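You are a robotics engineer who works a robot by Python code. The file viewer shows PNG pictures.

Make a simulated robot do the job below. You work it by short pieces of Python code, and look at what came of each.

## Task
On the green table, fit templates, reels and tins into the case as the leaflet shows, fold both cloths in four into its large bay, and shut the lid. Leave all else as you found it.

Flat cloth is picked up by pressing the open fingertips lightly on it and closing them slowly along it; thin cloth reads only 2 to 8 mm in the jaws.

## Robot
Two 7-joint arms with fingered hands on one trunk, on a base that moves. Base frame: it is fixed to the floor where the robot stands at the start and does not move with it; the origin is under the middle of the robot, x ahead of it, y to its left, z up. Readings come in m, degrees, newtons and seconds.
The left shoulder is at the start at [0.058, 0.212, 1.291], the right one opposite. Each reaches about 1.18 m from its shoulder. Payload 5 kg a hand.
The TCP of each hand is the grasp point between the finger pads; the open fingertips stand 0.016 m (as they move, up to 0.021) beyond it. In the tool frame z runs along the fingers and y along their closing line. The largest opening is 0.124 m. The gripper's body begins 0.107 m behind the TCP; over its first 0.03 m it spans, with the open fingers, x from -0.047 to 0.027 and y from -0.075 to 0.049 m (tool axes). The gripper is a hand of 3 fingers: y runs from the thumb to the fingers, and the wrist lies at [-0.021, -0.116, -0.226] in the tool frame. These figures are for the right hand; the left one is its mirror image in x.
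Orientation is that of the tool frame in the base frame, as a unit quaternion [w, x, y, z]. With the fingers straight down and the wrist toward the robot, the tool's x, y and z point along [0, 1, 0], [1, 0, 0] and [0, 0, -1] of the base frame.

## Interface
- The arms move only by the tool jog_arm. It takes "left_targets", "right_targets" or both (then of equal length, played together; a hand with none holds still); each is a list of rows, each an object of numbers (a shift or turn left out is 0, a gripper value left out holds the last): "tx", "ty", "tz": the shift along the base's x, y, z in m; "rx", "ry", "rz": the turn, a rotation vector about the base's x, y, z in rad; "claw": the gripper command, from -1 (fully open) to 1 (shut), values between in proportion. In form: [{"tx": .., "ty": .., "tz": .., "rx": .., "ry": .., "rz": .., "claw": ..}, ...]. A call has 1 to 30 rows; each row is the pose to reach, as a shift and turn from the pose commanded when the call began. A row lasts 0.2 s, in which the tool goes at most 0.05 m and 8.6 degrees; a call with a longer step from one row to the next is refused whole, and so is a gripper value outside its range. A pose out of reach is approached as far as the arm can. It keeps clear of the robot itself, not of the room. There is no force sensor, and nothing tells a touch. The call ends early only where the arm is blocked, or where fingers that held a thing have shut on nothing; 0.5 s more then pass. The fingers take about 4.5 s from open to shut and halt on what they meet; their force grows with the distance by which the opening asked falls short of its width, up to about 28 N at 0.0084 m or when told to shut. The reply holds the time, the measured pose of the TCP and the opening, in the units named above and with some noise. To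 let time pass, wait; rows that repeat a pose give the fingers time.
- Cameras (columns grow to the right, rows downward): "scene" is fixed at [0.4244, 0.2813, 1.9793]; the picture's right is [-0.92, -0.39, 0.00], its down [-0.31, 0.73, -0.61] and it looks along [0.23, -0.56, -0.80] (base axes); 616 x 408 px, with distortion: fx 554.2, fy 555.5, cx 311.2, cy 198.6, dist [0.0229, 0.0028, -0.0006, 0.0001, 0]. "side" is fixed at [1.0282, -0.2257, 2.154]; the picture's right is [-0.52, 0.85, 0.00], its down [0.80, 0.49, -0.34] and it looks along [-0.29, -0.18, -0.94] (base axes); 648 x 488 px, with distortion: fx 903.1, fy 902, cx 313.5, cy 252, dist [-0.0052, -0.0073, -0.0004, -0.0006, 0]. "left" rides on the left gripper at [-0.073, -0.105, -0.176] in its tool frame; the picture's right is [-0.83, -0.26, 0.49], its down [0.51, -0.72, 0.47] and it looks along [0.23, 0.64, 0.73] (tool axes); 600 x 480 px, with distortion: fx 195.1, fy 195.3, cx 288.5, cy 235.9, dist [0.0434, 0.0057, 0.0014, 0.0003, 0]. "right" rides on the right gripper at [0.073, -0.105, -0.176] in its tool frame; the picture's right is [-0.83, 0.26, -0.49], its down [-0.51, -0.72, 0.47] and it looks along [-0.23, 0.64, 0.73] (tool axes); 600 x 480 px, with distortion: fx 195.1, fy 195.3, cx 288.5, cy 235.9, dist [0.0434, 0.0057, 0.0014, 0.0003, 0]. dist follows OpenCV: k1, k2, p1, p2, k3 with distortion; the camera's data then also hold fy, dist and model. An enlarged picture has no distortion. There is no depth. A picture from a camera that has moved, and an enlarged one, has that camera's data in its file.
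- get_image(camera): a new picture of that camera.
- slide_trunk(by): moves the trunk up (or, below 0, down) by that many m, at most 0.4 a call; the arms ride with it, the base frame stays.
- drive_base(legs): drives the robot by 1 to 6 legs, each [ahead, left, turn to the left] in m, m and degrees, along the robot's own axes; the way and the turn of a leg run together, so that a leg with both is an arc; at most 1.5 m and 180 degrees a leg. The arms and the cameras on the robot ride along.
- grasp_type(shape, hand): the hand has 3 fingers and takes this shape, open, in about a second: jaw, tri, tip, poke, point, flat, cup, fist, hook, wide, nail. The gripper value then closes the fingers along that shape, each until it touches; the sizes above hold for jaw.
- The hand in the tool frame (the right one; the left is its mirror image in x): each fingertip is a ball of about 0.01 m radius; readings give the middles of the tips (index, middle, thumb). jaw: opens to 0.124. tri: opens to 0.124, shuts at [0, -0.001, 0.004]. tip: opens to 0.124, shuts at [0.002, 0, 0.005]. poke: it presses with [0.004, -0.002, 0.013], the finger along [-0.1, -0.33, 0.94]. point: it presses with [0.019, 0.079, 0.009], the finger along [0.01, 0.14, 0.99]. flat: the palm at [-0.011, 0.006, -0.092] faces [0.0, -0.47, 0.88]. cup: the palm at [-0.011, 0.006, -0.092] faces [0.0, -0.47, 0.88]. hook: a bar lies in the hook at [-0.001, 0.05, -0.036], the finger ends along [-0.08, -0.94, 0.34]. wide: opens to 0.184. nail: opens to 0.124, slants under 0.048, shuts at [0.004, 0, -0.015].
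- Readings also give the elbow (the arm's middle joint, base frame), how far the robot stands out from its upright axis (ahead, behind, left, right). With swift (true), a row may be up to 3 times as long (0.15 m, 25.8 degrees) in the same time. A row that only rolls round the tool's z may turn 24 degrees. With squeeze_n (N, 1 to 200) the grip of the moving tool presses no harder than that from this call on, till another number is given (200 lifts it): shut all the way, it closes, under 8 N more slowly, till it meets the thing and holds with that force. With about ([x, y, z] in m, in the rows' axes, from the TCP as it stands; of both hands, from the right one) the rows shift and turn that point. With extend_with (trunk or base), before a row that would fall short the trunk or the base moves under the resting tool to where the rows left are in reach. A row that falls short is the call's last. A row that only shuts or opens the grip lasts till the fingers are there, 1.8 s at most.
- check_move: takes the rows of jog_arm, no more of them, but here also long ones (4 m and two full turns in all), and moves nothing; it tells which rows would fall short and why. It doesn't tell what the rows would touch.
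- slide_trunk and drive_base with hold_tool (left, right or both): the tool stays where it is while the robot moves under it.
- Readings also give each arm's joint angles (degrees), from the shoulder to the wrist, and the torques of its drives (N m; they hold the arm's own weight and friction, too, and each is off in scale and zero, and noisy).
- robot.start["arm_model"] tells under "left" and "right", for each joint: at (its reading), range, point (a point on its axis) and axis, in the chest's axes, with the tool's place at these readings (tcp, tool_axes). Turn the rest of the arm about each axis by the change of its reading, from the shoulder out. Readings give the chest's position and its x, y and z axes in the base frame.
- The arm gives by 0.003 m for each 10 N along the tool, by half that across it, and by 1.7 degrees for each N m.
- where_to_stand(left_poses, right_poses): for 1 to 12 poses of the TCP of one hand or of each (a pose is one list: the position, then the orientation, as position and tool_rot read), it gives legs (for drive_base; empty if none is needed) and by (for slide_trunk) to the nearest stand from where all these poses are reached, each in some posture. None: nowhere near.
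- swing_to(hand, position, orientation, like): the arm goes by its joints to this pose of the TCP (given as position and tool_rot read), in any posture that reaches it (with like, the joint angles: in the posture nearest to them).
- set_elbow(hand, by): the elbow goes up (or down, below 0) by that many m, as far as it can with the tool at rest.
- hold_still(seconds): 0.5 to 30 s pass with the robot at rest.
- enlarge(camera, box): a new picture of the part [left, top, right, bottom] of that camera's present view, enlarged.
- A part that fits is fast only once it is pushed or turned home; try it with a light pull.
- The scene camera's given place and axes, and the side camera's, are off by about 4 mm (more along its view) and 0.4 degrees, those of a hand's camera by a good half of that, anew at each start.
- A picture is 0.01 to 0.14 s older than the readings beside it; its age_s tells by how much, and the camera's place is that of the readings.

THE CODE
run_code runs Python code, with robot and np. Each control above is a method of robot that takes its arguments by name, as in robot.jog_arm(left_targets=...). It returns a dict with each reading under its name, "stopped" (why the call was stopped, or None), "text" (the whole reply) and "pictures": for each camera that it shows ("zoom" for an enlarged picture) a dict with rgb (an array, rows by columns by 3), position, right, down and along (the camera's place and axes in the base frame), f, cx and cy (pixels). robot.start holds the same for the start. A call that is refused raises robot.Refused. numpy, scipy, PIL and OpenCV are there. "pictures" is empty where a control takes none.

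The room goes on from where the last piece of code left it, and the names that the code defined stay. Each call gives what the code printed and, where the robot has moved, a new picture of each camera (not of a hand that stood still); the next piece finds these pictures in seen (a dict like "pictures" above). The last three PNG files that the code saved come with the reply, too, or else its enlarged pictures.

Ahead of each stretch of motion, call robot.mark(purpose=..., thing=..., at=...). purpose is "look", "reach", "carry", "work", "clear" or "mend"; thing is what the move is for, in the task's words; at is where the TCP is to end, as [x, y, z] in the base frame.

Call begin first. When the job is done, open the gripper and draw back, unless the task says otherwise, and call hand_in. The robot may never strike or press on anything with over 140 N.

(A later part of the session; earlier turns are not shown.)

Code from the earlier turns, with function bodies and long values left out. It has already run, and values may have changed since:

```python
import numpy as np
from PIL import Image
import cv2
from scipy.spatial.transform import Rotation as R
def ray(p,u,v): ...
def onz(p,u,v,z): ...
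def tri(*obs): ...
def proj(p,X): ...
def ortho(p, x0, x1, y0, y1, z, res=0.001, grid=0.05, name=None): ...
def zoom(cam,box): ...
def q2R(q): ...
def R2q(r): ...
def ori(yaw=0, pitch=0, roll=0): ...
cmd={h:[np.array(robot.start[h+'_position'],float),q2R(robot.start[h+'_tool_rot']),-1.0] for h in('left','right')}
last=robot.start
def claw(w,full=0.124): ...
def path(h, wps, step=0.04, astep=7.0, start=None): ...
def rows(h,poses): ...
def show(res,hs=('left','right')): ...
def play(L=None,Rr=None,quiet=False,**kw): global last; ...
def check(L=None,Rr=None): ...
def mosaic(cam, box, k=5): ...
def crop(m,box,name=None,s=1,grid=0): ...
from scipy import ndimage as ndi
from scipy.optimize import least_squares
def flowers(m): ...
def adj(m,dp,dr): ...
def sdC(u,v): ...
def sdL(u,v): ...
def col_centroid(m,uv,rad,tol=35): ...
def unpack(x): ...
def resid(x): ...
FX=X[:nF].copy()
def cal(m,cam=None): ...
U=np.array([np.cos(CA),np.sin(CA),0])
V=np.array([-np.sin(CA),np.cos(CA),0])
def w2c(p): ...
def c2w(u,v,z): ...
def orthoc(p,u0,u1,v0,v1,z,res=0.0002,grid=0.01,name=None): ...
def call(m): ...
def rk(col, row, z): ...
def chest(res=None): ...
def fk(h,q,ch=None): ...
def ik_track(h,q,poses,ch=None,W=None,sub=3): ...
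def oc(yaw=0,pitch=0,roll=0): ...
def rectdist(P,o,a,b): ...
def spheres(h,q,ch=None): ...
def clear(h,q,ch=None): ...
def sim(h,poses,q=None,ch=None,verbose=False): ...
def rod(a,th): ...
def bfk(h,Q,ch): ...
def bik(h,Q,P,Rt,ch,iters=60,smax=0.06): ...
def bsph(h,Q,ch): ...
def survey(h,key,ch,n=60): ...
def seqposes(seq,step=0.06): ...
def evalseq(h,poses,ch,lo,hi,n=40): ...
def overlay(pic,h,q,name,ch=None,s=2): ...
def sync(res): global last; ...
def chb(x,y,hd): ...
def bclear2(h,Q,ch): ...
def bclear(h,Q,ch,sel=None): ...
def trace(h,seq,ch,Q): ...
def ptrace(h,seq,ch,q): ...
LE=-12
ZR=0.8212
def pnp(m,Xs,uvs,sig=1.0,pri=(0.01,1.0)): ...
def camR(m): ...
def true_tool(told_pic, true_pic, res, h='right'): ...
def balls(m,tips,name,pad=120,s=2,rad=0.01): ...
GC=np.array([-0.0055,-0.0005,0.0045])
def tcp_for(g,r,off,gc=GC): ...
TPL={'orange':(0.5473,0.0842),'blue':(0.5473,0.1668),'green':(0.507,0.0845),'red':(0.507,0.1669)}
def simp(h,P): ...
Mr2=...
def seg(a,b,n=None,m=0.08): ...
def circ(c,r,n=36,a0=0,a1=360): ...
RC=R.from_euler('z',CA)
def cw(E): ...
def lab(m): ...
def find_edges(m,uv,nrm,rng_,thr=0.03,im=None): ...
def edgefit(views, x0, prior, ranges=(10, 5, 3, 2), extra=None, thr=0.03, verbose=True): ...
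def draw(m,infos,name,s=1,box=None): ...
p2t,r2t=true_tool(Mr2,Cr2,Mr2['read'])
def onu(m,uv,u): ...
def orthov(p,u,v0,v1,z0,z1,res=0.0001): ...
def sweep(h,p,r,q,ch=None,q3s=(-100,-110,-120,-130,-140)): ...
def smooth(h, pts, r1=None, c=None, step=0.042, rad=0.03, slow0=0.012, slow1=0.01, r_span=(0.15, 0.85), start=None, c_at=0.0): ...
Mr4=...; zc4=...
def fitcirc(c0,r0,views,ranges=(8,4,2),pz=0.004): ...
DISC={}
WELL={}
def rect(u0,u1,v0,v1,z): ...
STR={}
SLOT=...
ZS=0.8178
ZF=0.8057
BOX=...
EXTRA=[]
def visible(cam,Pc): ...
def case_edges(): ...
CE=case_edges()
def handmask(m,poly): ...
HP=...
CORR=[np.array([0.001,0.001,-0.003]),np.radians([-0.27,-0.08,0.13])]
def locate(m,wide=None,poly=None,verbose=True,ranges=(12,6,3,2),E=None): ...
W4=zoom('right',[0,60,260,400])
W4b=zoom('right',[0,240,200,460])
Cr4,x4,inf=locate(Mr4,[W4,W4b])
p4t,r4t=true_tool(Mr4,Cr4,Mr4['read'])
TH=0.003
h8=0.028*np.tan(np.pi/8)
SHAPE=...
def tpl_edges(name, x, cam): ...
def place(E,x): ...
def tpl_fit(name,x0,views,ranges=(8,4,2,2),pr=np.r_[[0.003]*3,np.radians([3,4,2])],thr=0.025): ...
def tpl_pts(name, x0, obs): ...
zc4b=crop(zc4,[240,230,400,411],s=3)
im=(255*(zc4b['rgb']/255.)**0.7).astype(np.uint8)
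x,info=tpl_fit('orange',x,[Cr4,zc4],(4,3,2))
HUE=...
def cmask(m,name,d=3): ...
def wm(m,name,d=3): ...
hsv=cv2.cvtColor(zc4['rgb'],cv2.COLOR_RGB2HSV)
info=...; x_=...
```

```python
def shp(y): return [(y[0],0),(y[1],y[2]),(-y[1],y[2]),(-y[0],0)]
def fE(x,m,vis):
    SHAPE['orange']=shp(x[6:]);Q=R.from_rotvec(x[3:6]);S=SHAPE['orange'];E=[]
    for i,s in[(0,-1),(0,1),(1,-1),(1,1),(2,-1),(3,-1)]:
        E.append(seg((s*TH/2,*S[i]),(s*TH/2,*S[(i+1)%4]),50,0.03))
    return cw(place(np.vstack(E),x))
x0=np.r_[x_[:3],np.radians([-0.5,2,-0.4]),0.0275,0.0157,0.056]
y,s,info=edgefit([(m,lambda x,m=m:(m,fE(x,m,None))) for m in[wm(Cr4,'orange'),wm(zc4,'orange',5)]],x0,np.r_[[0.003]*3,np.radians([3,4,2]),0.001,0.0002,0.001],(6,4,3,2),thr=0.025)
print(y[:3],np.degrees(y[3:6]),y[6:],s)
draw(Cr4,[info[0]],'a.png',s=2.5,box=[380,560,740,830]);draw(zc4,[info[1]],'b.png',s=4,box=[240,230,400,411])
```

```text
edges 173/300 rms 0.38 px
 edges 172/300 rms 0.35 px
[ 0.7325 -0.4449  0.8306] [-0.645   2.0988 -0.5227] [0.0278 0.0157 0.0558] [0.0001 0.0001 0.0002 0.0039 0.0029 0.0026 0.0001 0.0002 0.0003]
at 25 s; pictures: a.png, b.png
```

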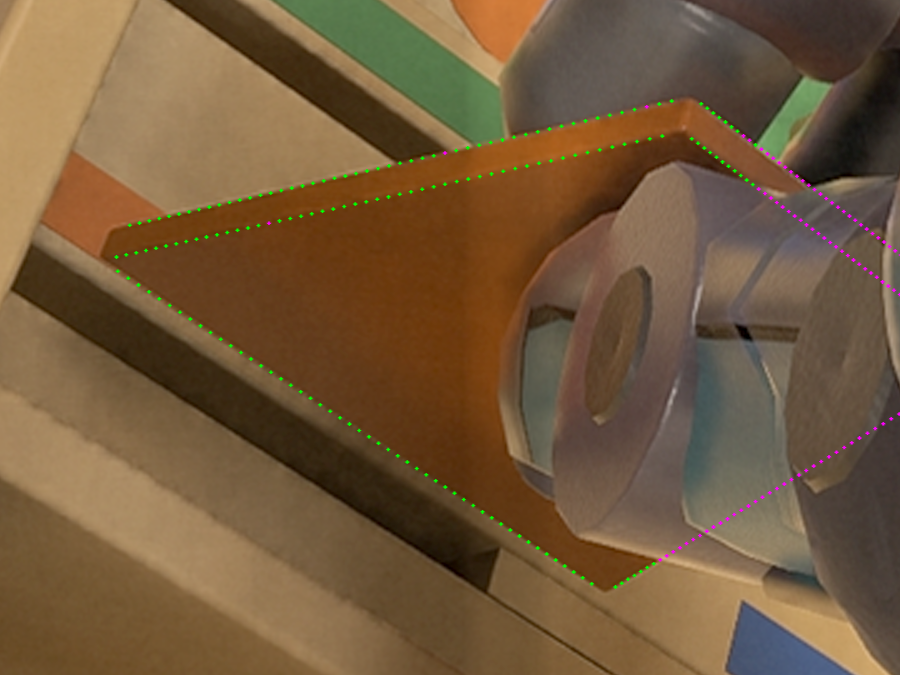

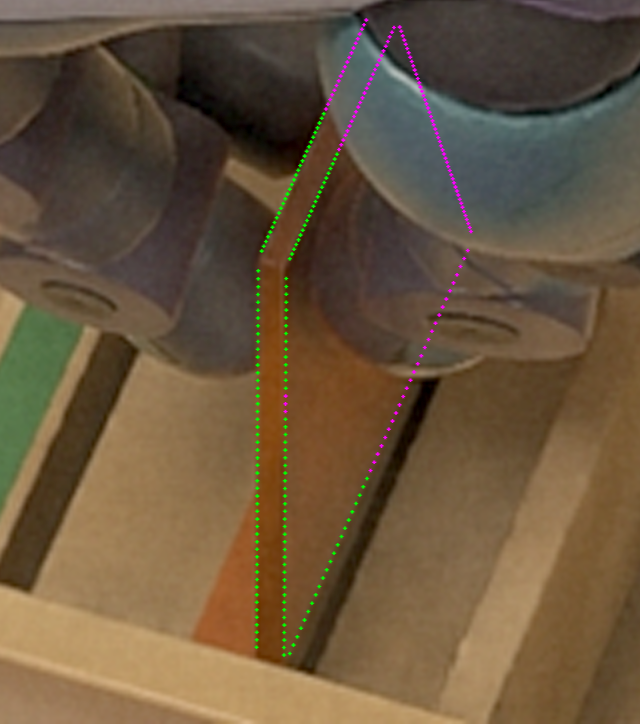

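```python
SHAPE['orange']=shp([0.0278,0.0157,0.0558])
def hold(cam,x):   # pose of the held thing in the camera's frame
    Q=camR(cam).inv();return Q.apply(RC.apply(x[:3])-cam['position']),Q*RC*R.from_rotvec(x[3:6])
def held(cam,H):
    Q=camR(cam);return np.r_[w2c(cam['position']+Q.apply(H[0])),(RC.inv()*Q*H[1]).as_rotvec()]
def goal(x,tgt,h='right',toff=np.zeros(3),rot=None,base=None):
    # command that takes the held thing from pose x to tgt, upright
    D=RC*(R.from_rotvec(x[3:6]).inv() if rot is None else rot)*RC.inv();p,r,c=base or cmd[h]
    return RC.apply(tgt)+D.apply(p+toff-RC.apply(x[:3]))-toff,D*r
def look(box=(215,195,345,335),k=6,wide=([0,60,260,400],),poly=None,verbose=True):
    m=mosaic('right',box,k);m['read']=dict(last);W=[zoom('right',b) for b in wide]
    c,x,inf=locate(m,W,poly=poly,verbose=verbose);c['mask']=m['mask'];c['inf']=inf;c['read']=m['read']
    pt,rt=true_tool(m,c,m['read']);c['toff']=pt-m['read']['right_position'];c['tool']=(pt,rt);CORR[0]=x[:3];CORR[1]=x[3:]
    return c
def pr(x,n=''): print(n,x[:3].round(5),np.degrees(x[3:6]).round(2))
CORR=[x4[:3],x4[3:]]
H=hold(Cr4,y);toff=p4t-Mr4['read']['right_position']
p1,r1=goal(y,[0.7337,-0.4403,ZS+0.0028],toff=toff)
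robot.mark(purpose='carry',thing='orange template',at=(p1-[0,0,0.012]).tolist())
res=play(None,path('right',[dict(p=p1,r=r1,n=3)]))
c5=look();x5=held(c5,H);pr(x5,'by hand camera')
zc5=cal(zoom('scene',[235,180,338,248]),'scene')
x5b,info=tpl_fit('orange',x5,[wm(c5,'orange'),wm(zc5,'orange',5)],(4,3,2))
draw(c5,[info[0]],'a.png',s=1.5);draw(zc5,[info[1]],'b.png',s=4,box=[240,230,400,411])
```

```text
right pos [ 0.7613 -0.3825  0.8716] err [-0.0004  0.0004  0.    ] rot err [-0.1  0.2 -0.2] open 0.0 elbow [0.2689, -0.4401, 1.338] q [96.2, 73.9, -120.7, 90.1, 39.5, -23.7, 49.8]
t 26.1 stopped None
 edges 239/676 rms 0.40 px
 flowers 45 cam corr [-0.     -0.0029 -0.0038] [-0.43  0.41  0.17] sd [0.0001 0.0001 0.0001] [0.02  0.039 0.011]
by hand camera [ 0.7337 -0.4395  0.8203] [-0.02  0.33 -0.01]
 edges 110/175 rms 0.43 px
 edges 100/163 rms 0.34 px
 pose [ 0.7332 -0.4391  0.8208] [0.18 0.37 0.09] sd [0.0001 0.0001 0.0001] [0.17 0.08 0.14]
at 26 s; pictures: scene, right, side, a.png, b.png
```

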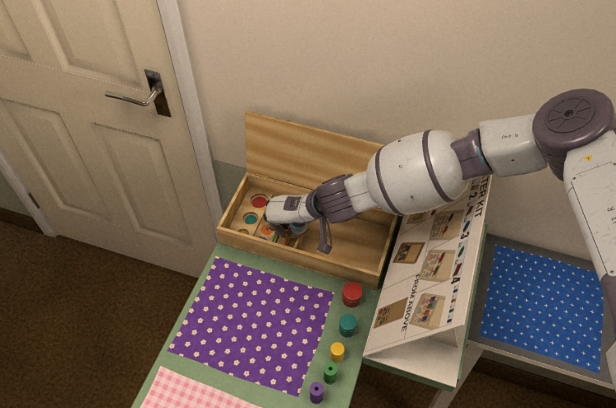

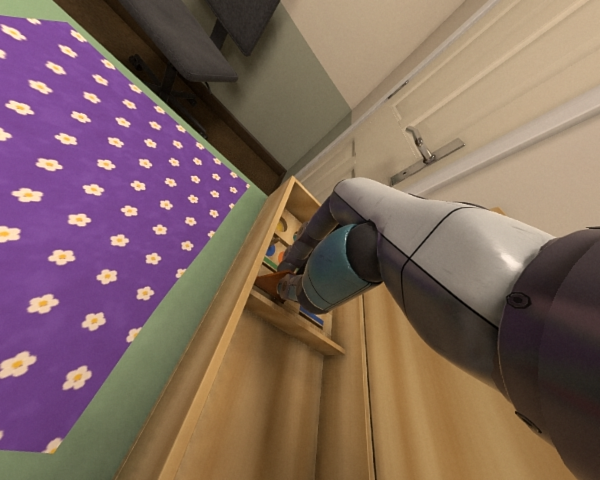

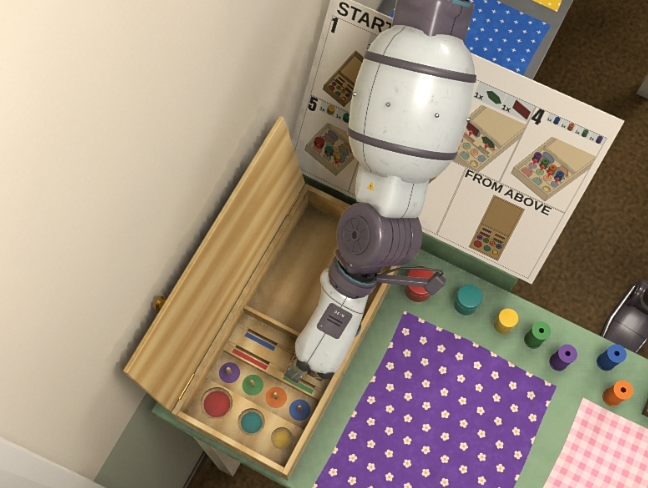

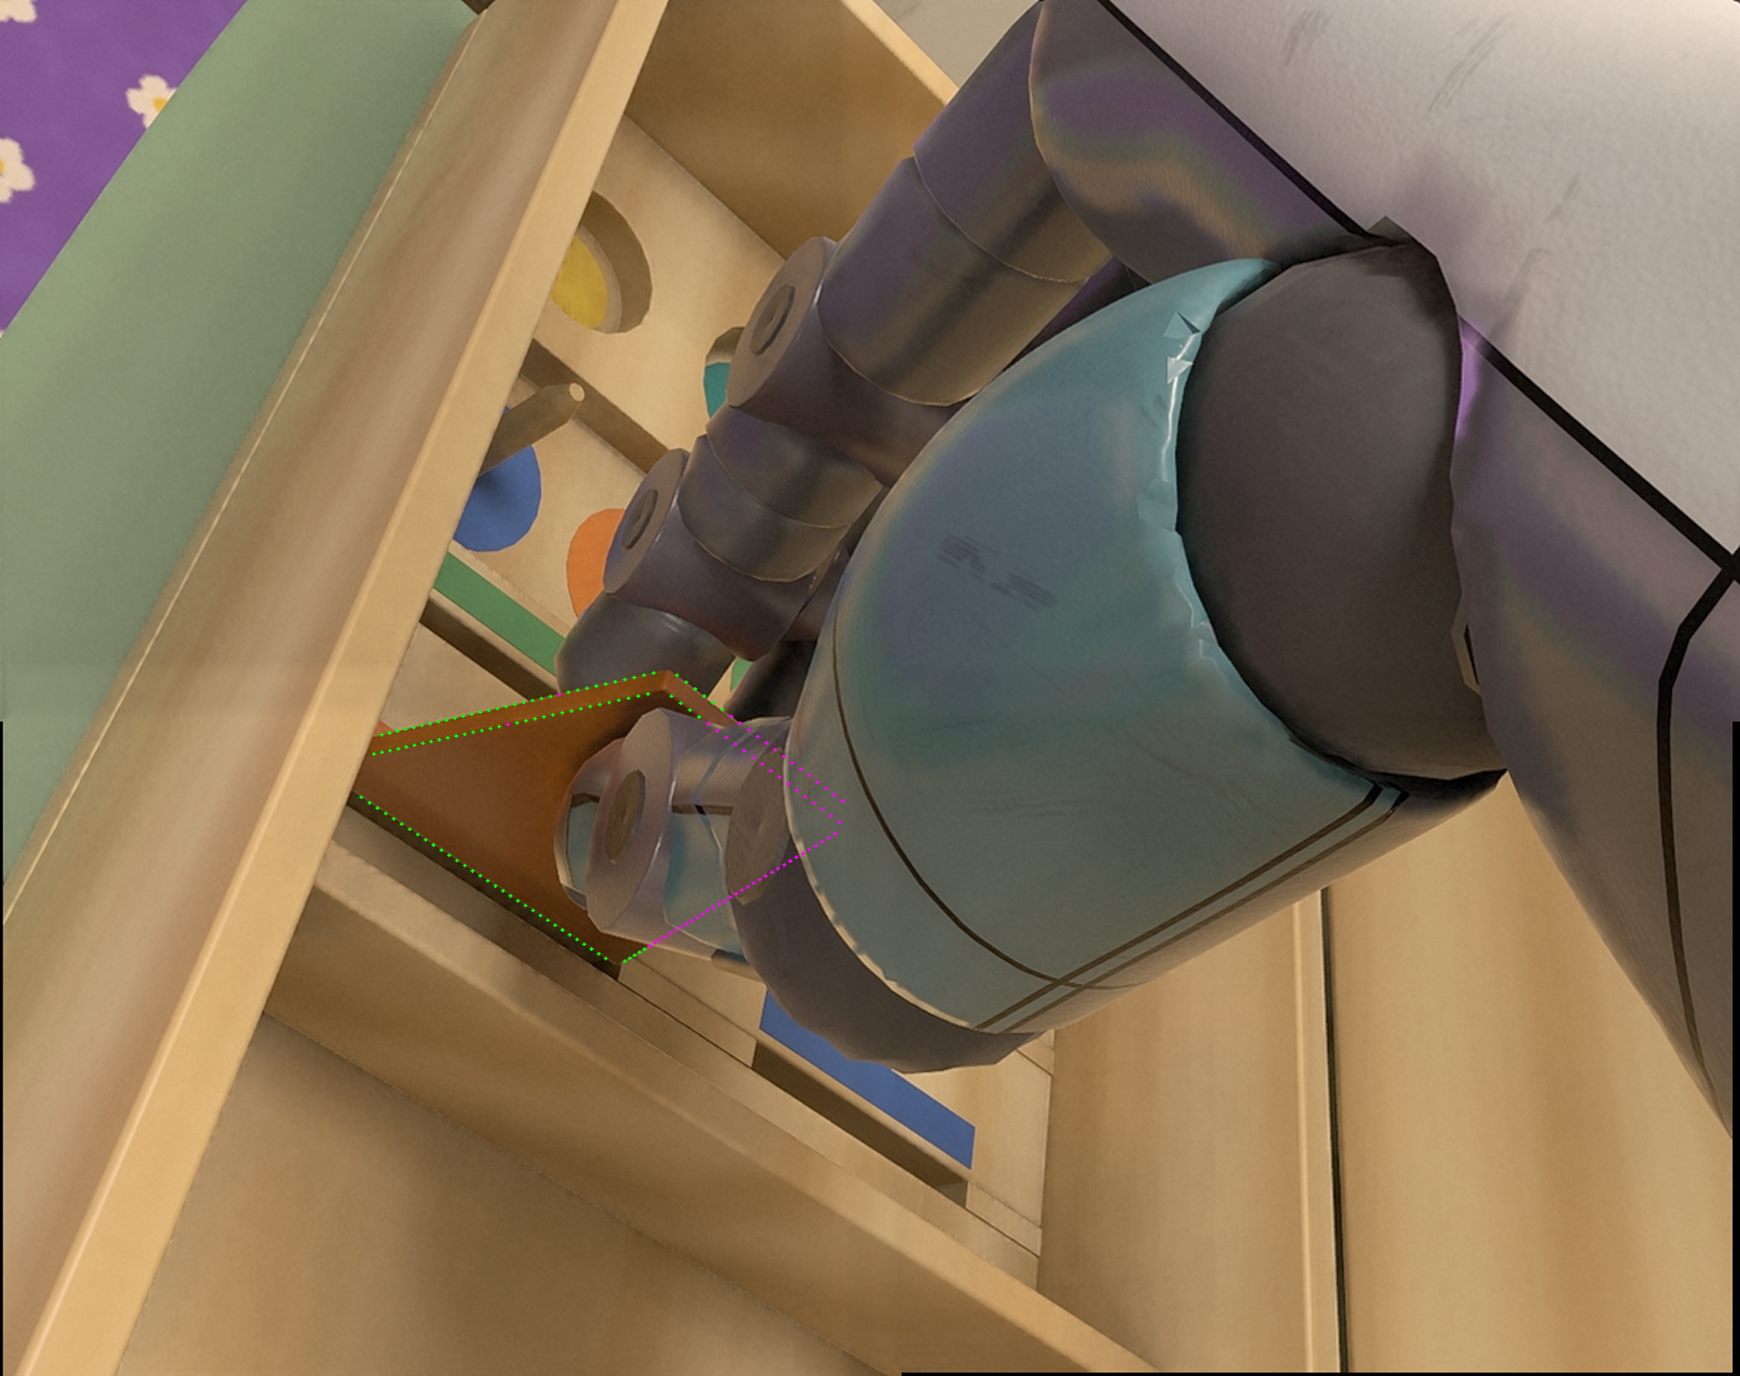

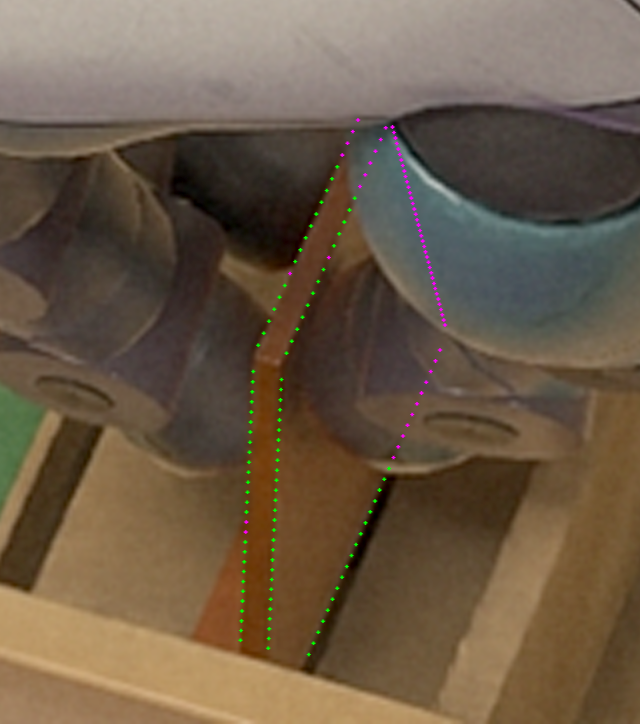

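```python
p0=cmd['right'][0];d=0.0002*U-0.0009*V
robot.mark(purpose='carry',thing='orange template',at=(p0+d-[0,0,0.013]).tolist())
res=play(None,path('right',[dict(p=p0+d-[0,0,0.001]),dict(p=p0+d-[0,0,0.013],n=4)]))
c6=look();x6=held(c6,H);pr(x6,'by hand camera')
zc5=cal(zoom('scene',[235,180,338,248]),'scene')
x6b,info=tpl_fit('orange',x6,[wm(c6,'orange'),wm(zc5,'orange',5)],(4,3,2))
draw(c6,[info[0]],'a.png',s=2,box=[200,350,620,750]);draw(zc5,[info[1]],'b.png',s=3,box=[220,230,420,411])
```

```text
right pos [ 0.7613 -0.3838  0.8584] err [-0.0006 -0.     -0.0002] rot err [-0.1  0.2 -0.2] open 0.0 elbow [0.2729, -0.4381, 1.3319] q [94.1, 73.2, -119.9, 89.0, 37.6, -22.7, 51.8]
t 27.5 stopped None
 edges 147/663 rms 0.42 px
 flowers 44 cam corr [-0.0001 -0.0028 -0.0036] [-0.43  0.39  0.16] sd [0.0001 0.0001 0.0001] [0.02  0.039 0.012]
by hand camera [ 0.7334 -0.4406  0.8073] [ 0.03  0.27 -0.  ]
 edges 56/123 rms 0.46 px
 edges 72/119 rms 0.33 px
 pose [ 0.7328 -0.4403  0.8079] [ 0.03  0.38 -0.22] sd [0.0005 0.0005 0.0003] [0.61 0.55 0.51]
at 28 s; pictures: scene, right, side, a.png, b.png
```

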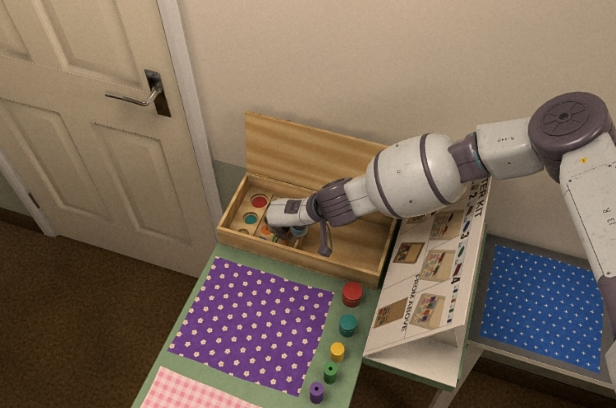

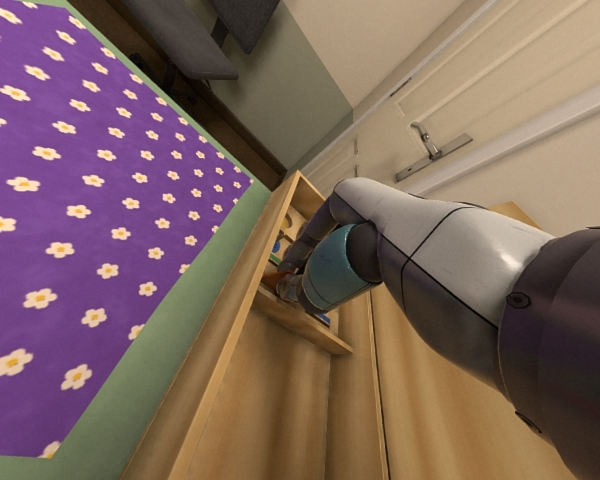

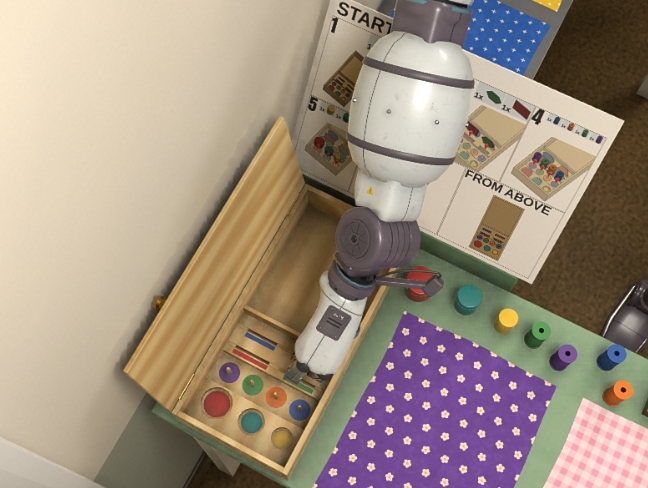

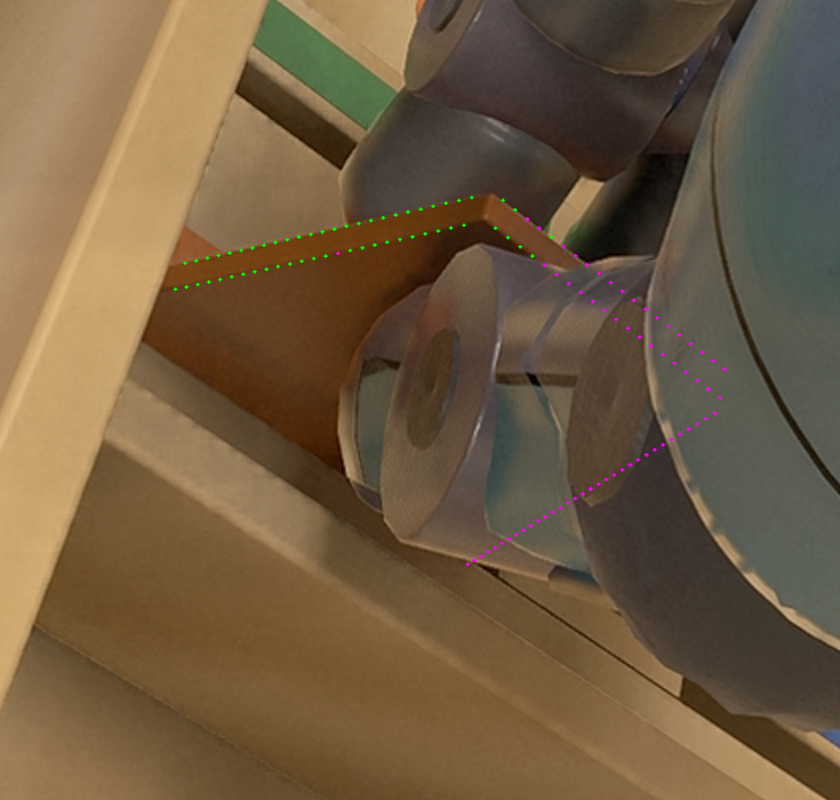

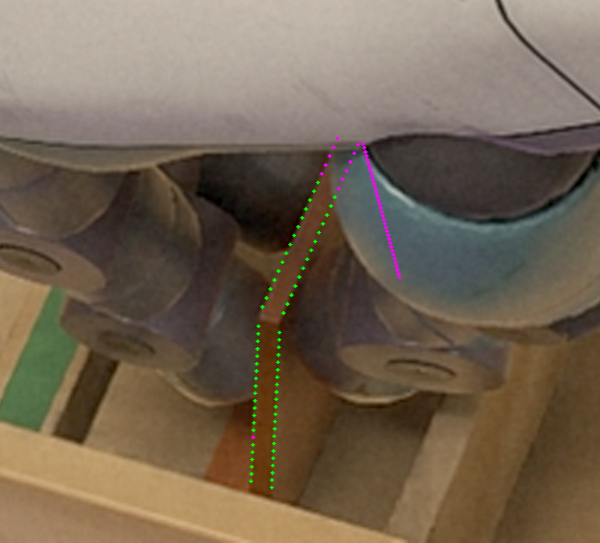

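```python
pt,rt=c6['tool']
def totool(X,c=c6): return c['tool'][1].inv().apply(X-c['tool'][0])
X_,e=tri((c6,417.5,543.5),(zc5,360,353.3));print('thumb knuckle face',w2c(X_),totool(X_),e)
X_,e=tri((c6,420,355),(zc5,262.5,345));print('index knuckle face',w2c(X_),totool(X_),e)
print('tips',w2c(pt+rt.apply(last['right_fingertips'])))
print('thumb bottom / index bottom in scene on v-plane');
def onv(m,uv,v):
    o,d=ray(m,*uv);o=w2c(o);d=w2c(d);return o+d*(v-o[1])/d[1]
robot.mark(purpose='clear',thing='orange template',at=(cmd['right'][0]+[0,0,0.06]).tolist())
p0=cmd['right'][0]
res=play(None,path('right',[dict(p=p0-[0,0,0.0012]),dict(c=claw(0.014))]));print(res['right_fingertips'])
OFF_R=p2t-Mr2['read']['right_position'];rT=oc(0,-2.5,LE)
hov=tcp_for(c2w(*TPL['blue'],0.882),rT,OFF_R,GC)
p0=cmd['right'][0]
P=smooth('right',[[p0[0],p0[1],0.92],[hov[0],hov[1],0.92],hov],r1=rT,c=claw(0.018),c_at=0.15,slow0=0.008,step=0.046);print(len(P))
if simp('right',P):
    robot.mark(purpose='reach',thing='blue template',at=hov.tolist())
    res=play(None,P);print(bclear2('right',np.array([res['right_joint angles']]),chest()))
    zs=cal(zoom('side',[215,310,335,400]),'side');Image.fromarray(zs['rgb']).save('b.png')
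    Mr=mosaic('right',[160,190,380,400],5);Mr['read']=dict(last);Image.fromarray(Mr['rgb']).save('a.png')
```

```text
thumb knuckle face [ 0.7091 -0.4184  0.8719] [ 0.0119 -0.0242 -0.0219] [0.0002, 0.0002]
index knuckle face [ 0.7501 -0.4156  0.8613] [ 0.0171  0.016  -0.0092] [0.0, 0.0]
tips [[ 0.7412 -0.4269  0.8479]
 [ 0.742  -0.45    0.8532]
 [ 0.722  -0.435   0.851 ]]
thumb bottom / index bottom in scene on v-plane
right pos [ 0.7638 -0.3831  0.8591] err [0.0019 0.0007 0.0017] rot err [-0.   0.1 -0.1] open 0.0171 elbow [0.2752, -0.4379, 1.3321] q [94.1, 73.0, -119.8, 88.8, 37.6, -22.6, 51.8]
t 29.2 stopped None
[[0.0088, 0.016, 0.0043], [-0.0153, 0.0167, 0.0046], [0.0, -0.0193, 0.003]]
19
sim right clear [0.087 0.045 0.139 0.192] margin 9 j4 err 0.0001 q [  81.   29. -112.  131.   21. -100.  102.]
right pos [0.534  0.2056 0.8881] err [-0.0004 -0.0008  0.    ] rot err [-0.  -0.1  0.1] open 0.0168 elbow [0.5159, -0.1909, 1.2171] q [81.6, 28.9, -112.7, 130.8, 21.1, -99.6, 102.0]
t 33.4 stopped None
[[0.3267 0.0669 0.3292 0.2017]]
at 33 s; pictures: scene, right, side, b.png, a.png
```

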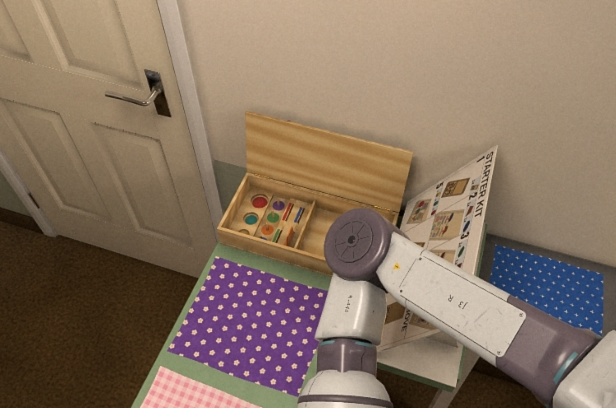

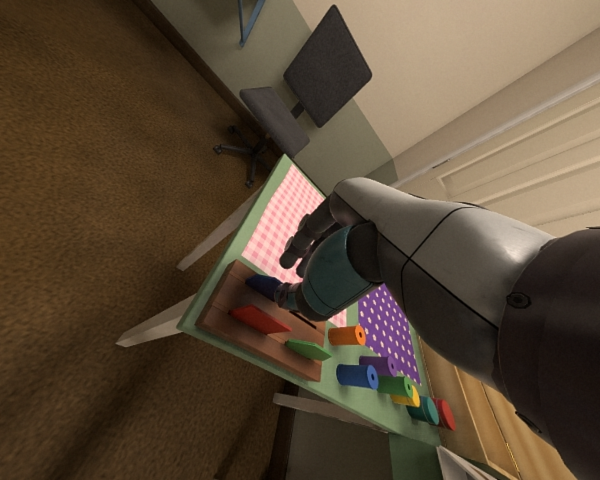

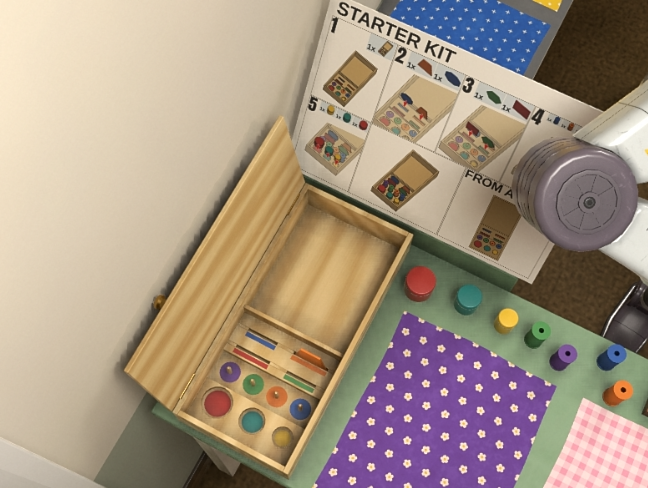

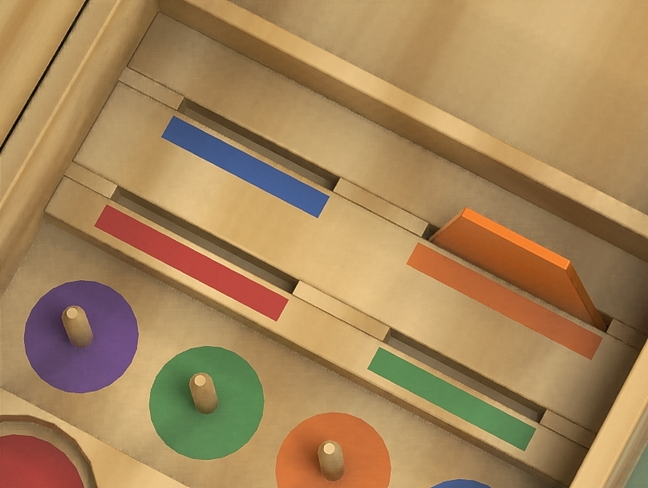

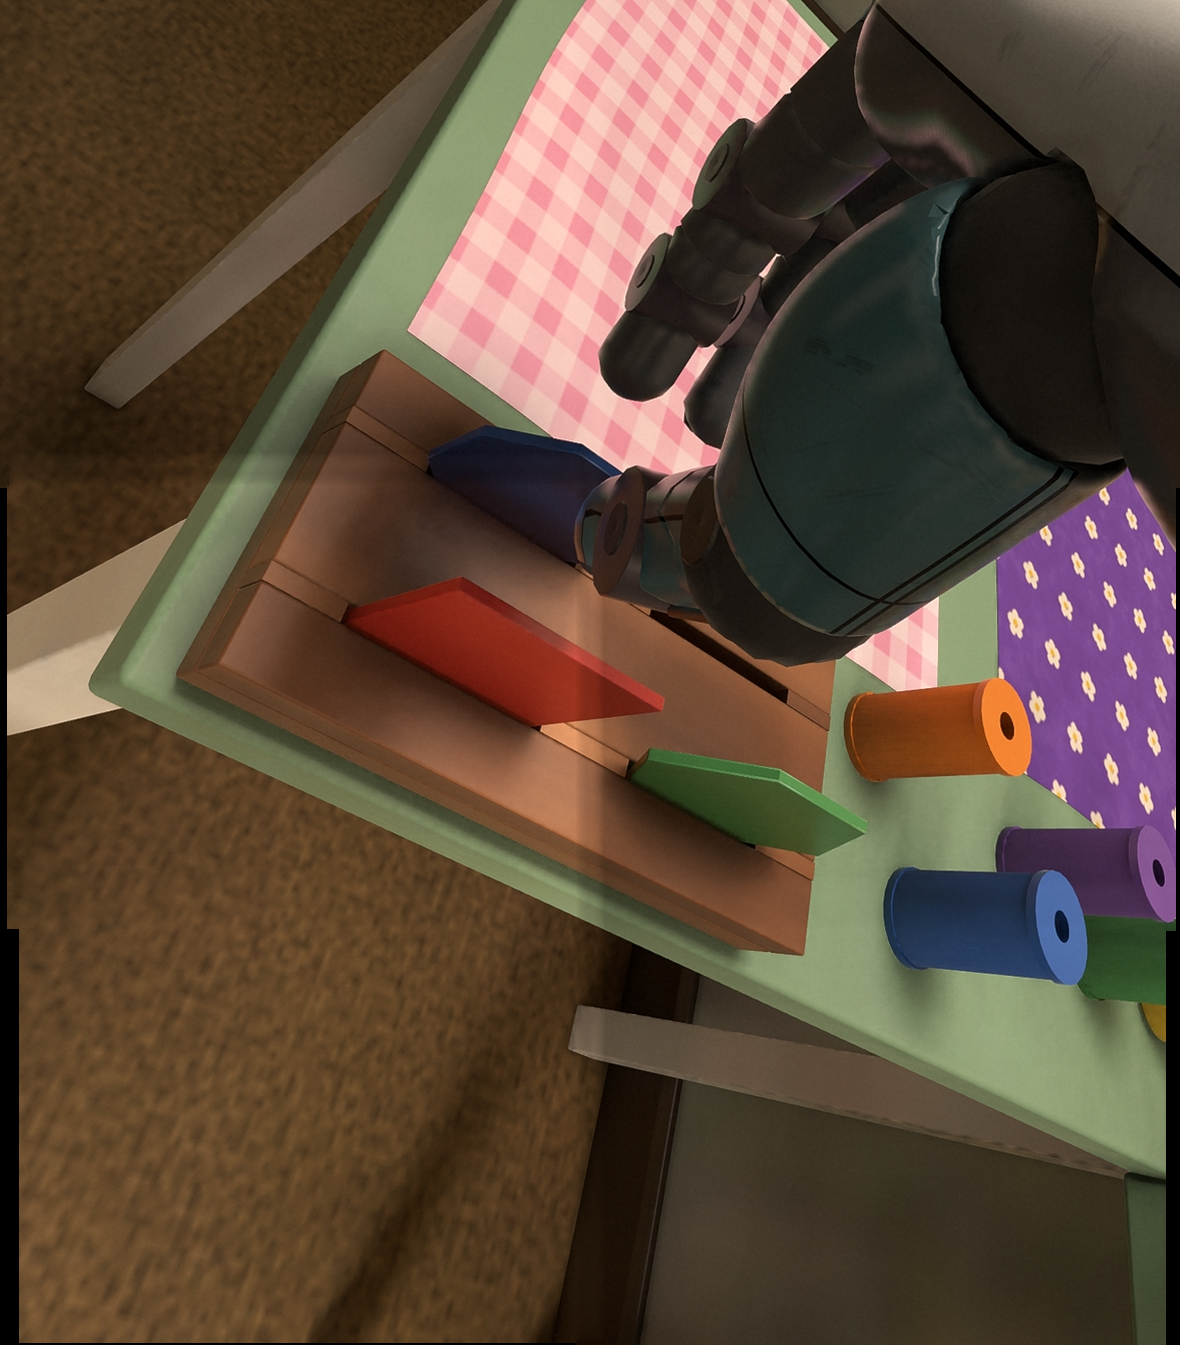

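```python
CP=np.zeros(3)  # case shift du,dv and turn about PIV
PIV=np.array([0.8,-0.48,0])
def cs(E,cp=None):
    cp=CP if cp is None else cp;Q=R.from_euler('z',cp[2]);E=np.atleast_2d(E)
    P=Q.apply(E[:,:3]-PIV)+PIV+[cp[0],cp[1],0]
    return np.c_[P,Q.apply(E[:,3:])] if E.shape[1]==6 else P
CE0=CE.copy()
def case_pose(set_=True):
    global CP,CE
    a=cal(mosaic('side',[195,325,330,455],4),'side');Ev=CE0[visible(a,CE0[:,:3])]
    x,s,info=edgefit([(a,lambda x:(a,cw(cs(Ev,x))))],CP,np.array([0.004,0.004,0.03]),(8,5,3,2))
    print('case shift',x[:2].round(5),'turn',np.degrees(x[2]).round(2));a['inf']=info[0]
    if set_: CP=x;CE=cs(CE0)
    return a
a=case_pose();draw(a,[a['inf']],'a.png')
u,v,_=SLOT['orange'];x0=np.r_[cs([u,v,ZF])[0],0,0,CP[2]]
zc=cal(zoom('scene',[235,180,338,248]),'scene')
xo,info=tpl_fit('orange',x0,[wm(zs,'orange'),wm(zc,'orange',5)],(10,6,3,2));print(x0[:3]);draw(zs,[info[0]],'b.png');draw(zc,[info[1]],'c.png',s=1.5)
```

```text
edges 731/756 rms 0.19 px
case shift [-0.0014  0.0003] turn 0.13
 edges 142/180 rms 0.40 px
 edges 105/116 rms 0.37 px
 pose [ 0.732  -0.441   0.8066] [-0.26  0.03  0.15] sd [0.0001 0.0001 0.0002] [0.21 0.15 0.2 ]
[ 0.7323 -0.4402  0.8057]
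at 33 s; pictures: a.png, b.png, c.png
```

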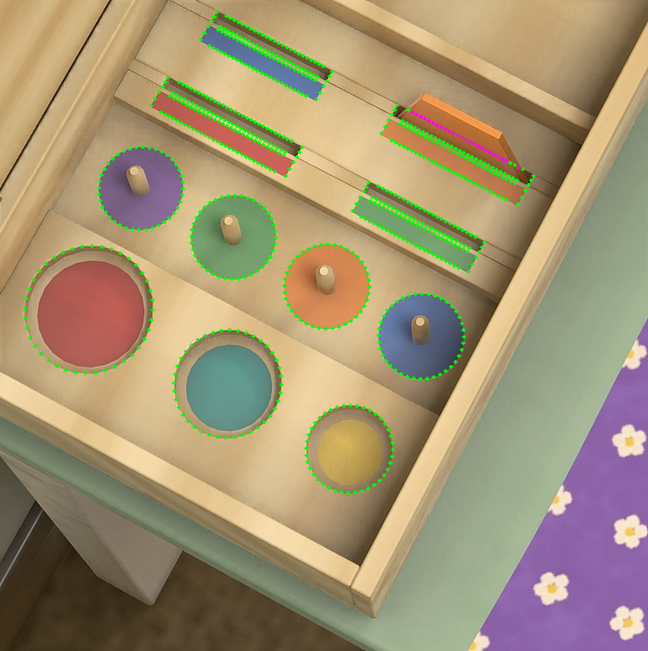

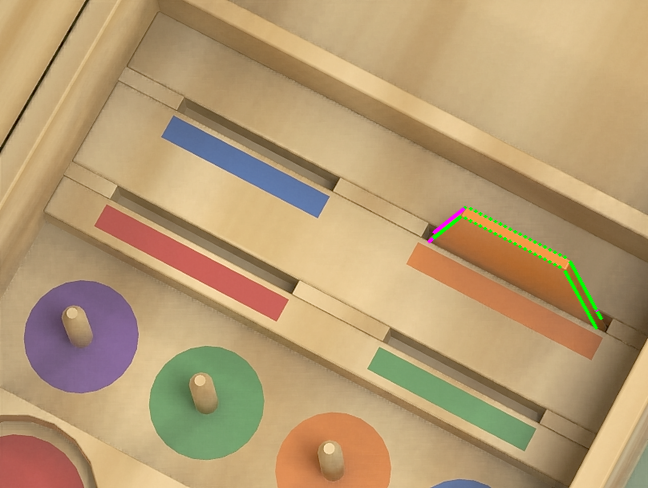

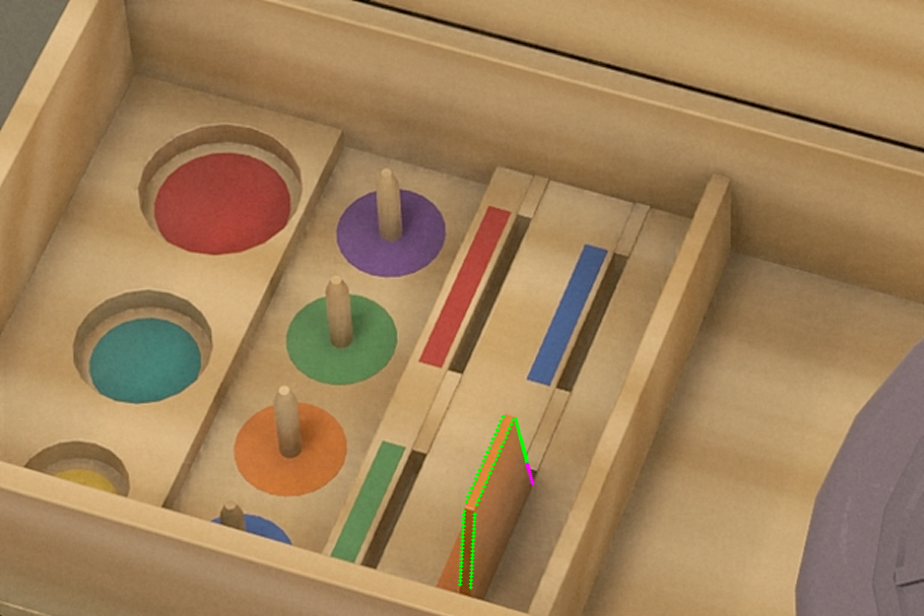

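```python
RE=[rect(0.4870,0.5669,0.0353,0.2157,ZR)]
for u in(0.5496,0.5451,0.5093,0.5047): RE.append(seg((u,0.0353,ZR),(u,0.2157,ZR),60,0.02))
RE=np.vstack(RE)
CORR_R=[np.array([0.0009,0.0013,-0.0035]),np.radians([-0.3,-0.07,0.13])];CORR_C=[CORR[0].copy(),CORR[1].copy()]
def locate_rack(m,wide=None):
    CORR[0],CORR[1]=CORR_R
    c,x,inf=locate(m,wide,E=RE,ranges=(12,6,3,2));c['inf']=inf;c['read']=m['read']
    pt,rt=true_tool(m,c,m['read']);c['toff']=pt-m['read']['right_position'];c['tool']=(pt,rt);print('tool off',c['toff'],'tips',w2c(pt+rt.apply(m['read']['right_fingertips'])).round(4).tolist())
    return c
cR=locate_rack(Mr,[zoom('right',[340,270,440,400])]);draw(cR,[cR['inf']],'a.png',box=[50,250,1000,1000])
```

```text
edges 287/498 rms 0.56 px
 flowers 60 cam corr [ 0.0014  0.0019 -0.0042] [-0.39 -0.03  0.14] sd [0.0001 0.0001 0.0002] [0.018 0.024 0.005]
tool off [ 0.0017  0.0012 -0.0034] tips [[0.5652, 0.1804, 0.8796], [0.567, 0.1569, 0.8848], [0.5275, 0.1716, 0.8797]]
at 33 s; pictures: a.png
```

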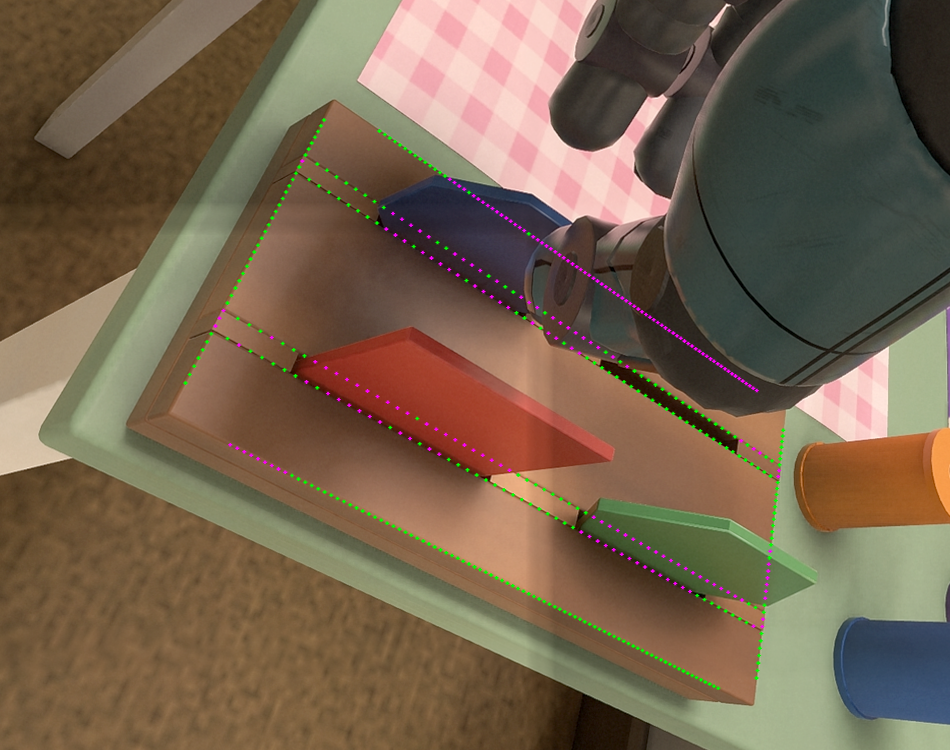

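```python
GCT=np.array([-0.0055,-0.002,0.0045]);rT=oc(0,-4,LE)
def pick_tpl(name,off,zg=0.8578):
    gp=tcp_for(c2w(*TPL[name],zg),rT,off,GCT)
    robot.mark(purpose='reach',thing=name+' template',at=gp.tolist())
    play(None,path('right',[dict(p=gp,r=rT,n=3)]),quiet=True)
    res=play(None,path('right',[dict(c=1.0)]),squeeze_n=12);print(res['right_fingertips'])
    return gp
def carry_tpl(name,offc,zg=0.8578,zb=0.827):
    u,v,_=SLOT[name];s=cs([u,v,zb+(zg-0.810)])[0]
    tg=tcp_for(RC.apply(s),rT,offc,np.array([-0.0055,-0.0033,0.0045]));p0=cmd['right'][0]
    P=smooth('right',[[p0[0],p0[1],0.945],[tg[0],tg[1],0.945],tg],slow0=0.008,step=0.045,rad=0.025)
    if simp('right',P):
        robot.mark(purpose='carry',thing=name+' template',at=tg.tolist())
        res=play(None,P);print(res['right_fingertips'],bclear2('right',np.array([res['right_joint angles']]),chest()));return True
OFF_C=c6['toff'].copy()
for p in(c2w(0.64,-0.17,0.95),c2w(0.69,-0.35,0.95),c2w(0.7335,-0.52,0.87)):
    print(w2c(p),' | '.join('%d: w%.2f l%.2f ez%.2f'%(a,c[0],c[1],el[2]) for a,c,q,e,el in sweep('right',p,rT,last['right_joint angles'],q3s=(-90,-100,-110,-120,-130))))
pick_tpl('blue',cR['toff'])
zg=zoom('right',[235,245,335,325]);Image.fromarray(zg['rgb']).save('b.png')
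if carry_tpl('blue',OFF_C):
    CORR[0],CORR[1]=CORR_C
    c1=look(box=(205,215,345,345));draw(c1,[c1['inf']],'a.png')
    zc=cal(zoom('scene',[240,170,343,238]),'scene');Image.fromarray(zc['rgb']).save('c.png')
```

```text
[ 0.64 -0.17  0.95] -90: w0.09 l0.04 ez1.30 | -100: w0.09 l0.04 ez1.31 | -110: w0.09 l0.05 ez1.33 | -120: w0.10 l0.06 ez1.35 | -130: w0.10 l0.07 ez1.37
[ 0.69 -0.35  0.95] -90: w0.08 l0.05 ez1.33 | -100: w0.08 l0.06 ez1.34 | -110: w0.08 l0.06 ez1.35 | -120: w0.08 l0.07 ez1.36 | -130: w0.08 l0.07 ez1.37
[ 0.7335 -0.52    0.87  ] -90: w0.09 l0.02 ez1.30 | -100: w0.09 l0.03 ez1.31 | -110: w0.09 l0.03 ez1.32 | -120: w0.09 l0.04 ez1.33 | -130: w0.09 l0.05 ez1.35
right pos [0.535  0.206  0.8644] err [-0.0004 -0.0001 -0.0002] rot err [-0.1  0.1 -0. ] open 0.0 elbow [0.5141, -0.187, 1.204] q [80.2, 28.2, -114.9, 128.9, 17.5, -98.9, 103.3]
t 35.8 stopped None
[[0.0093, 0.0072, 0.0048], [-0.0166, 0.0077, 0.0049], [0.0005, -0.0109, 0.0028]]
sim right clear [0.081 0.052 0.061 0.189] margin 7 j4 err 0.0001 q [  98.   74. -123.   81.   60.  -18.   28.]
right pos [ 0.7675 -0.4652  0.8822] err [0.0002 0.0004 0.0002] rot err [ 0.1 -0.1  0. ] open 0.0 elbow [0.264, -0.4419, 1.3422] q [97.5, 74.4, -121.9, 80.6, 60.0, -17.7, 27.8]
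t 40.7 stopped None
[[0.0079, 0.0072, 0.005], [-0.0166, 0.0077, 0.0049], [-0.0004, -0.0103, 0.0039]] [[0.0914 0.0521 0.0627 0.2056]]
 edges 386/734 rms 0.44 px
 flowers 22 cam corr [-0.0003 -0.0034 -0.0039] [-0.36  0.45  0.17] sd [0.0001 0.0002 0.0001] [0.028 0.038 0.018]
at 41 s; pictures: scene, right, side, b.png, a.png, c.png
```

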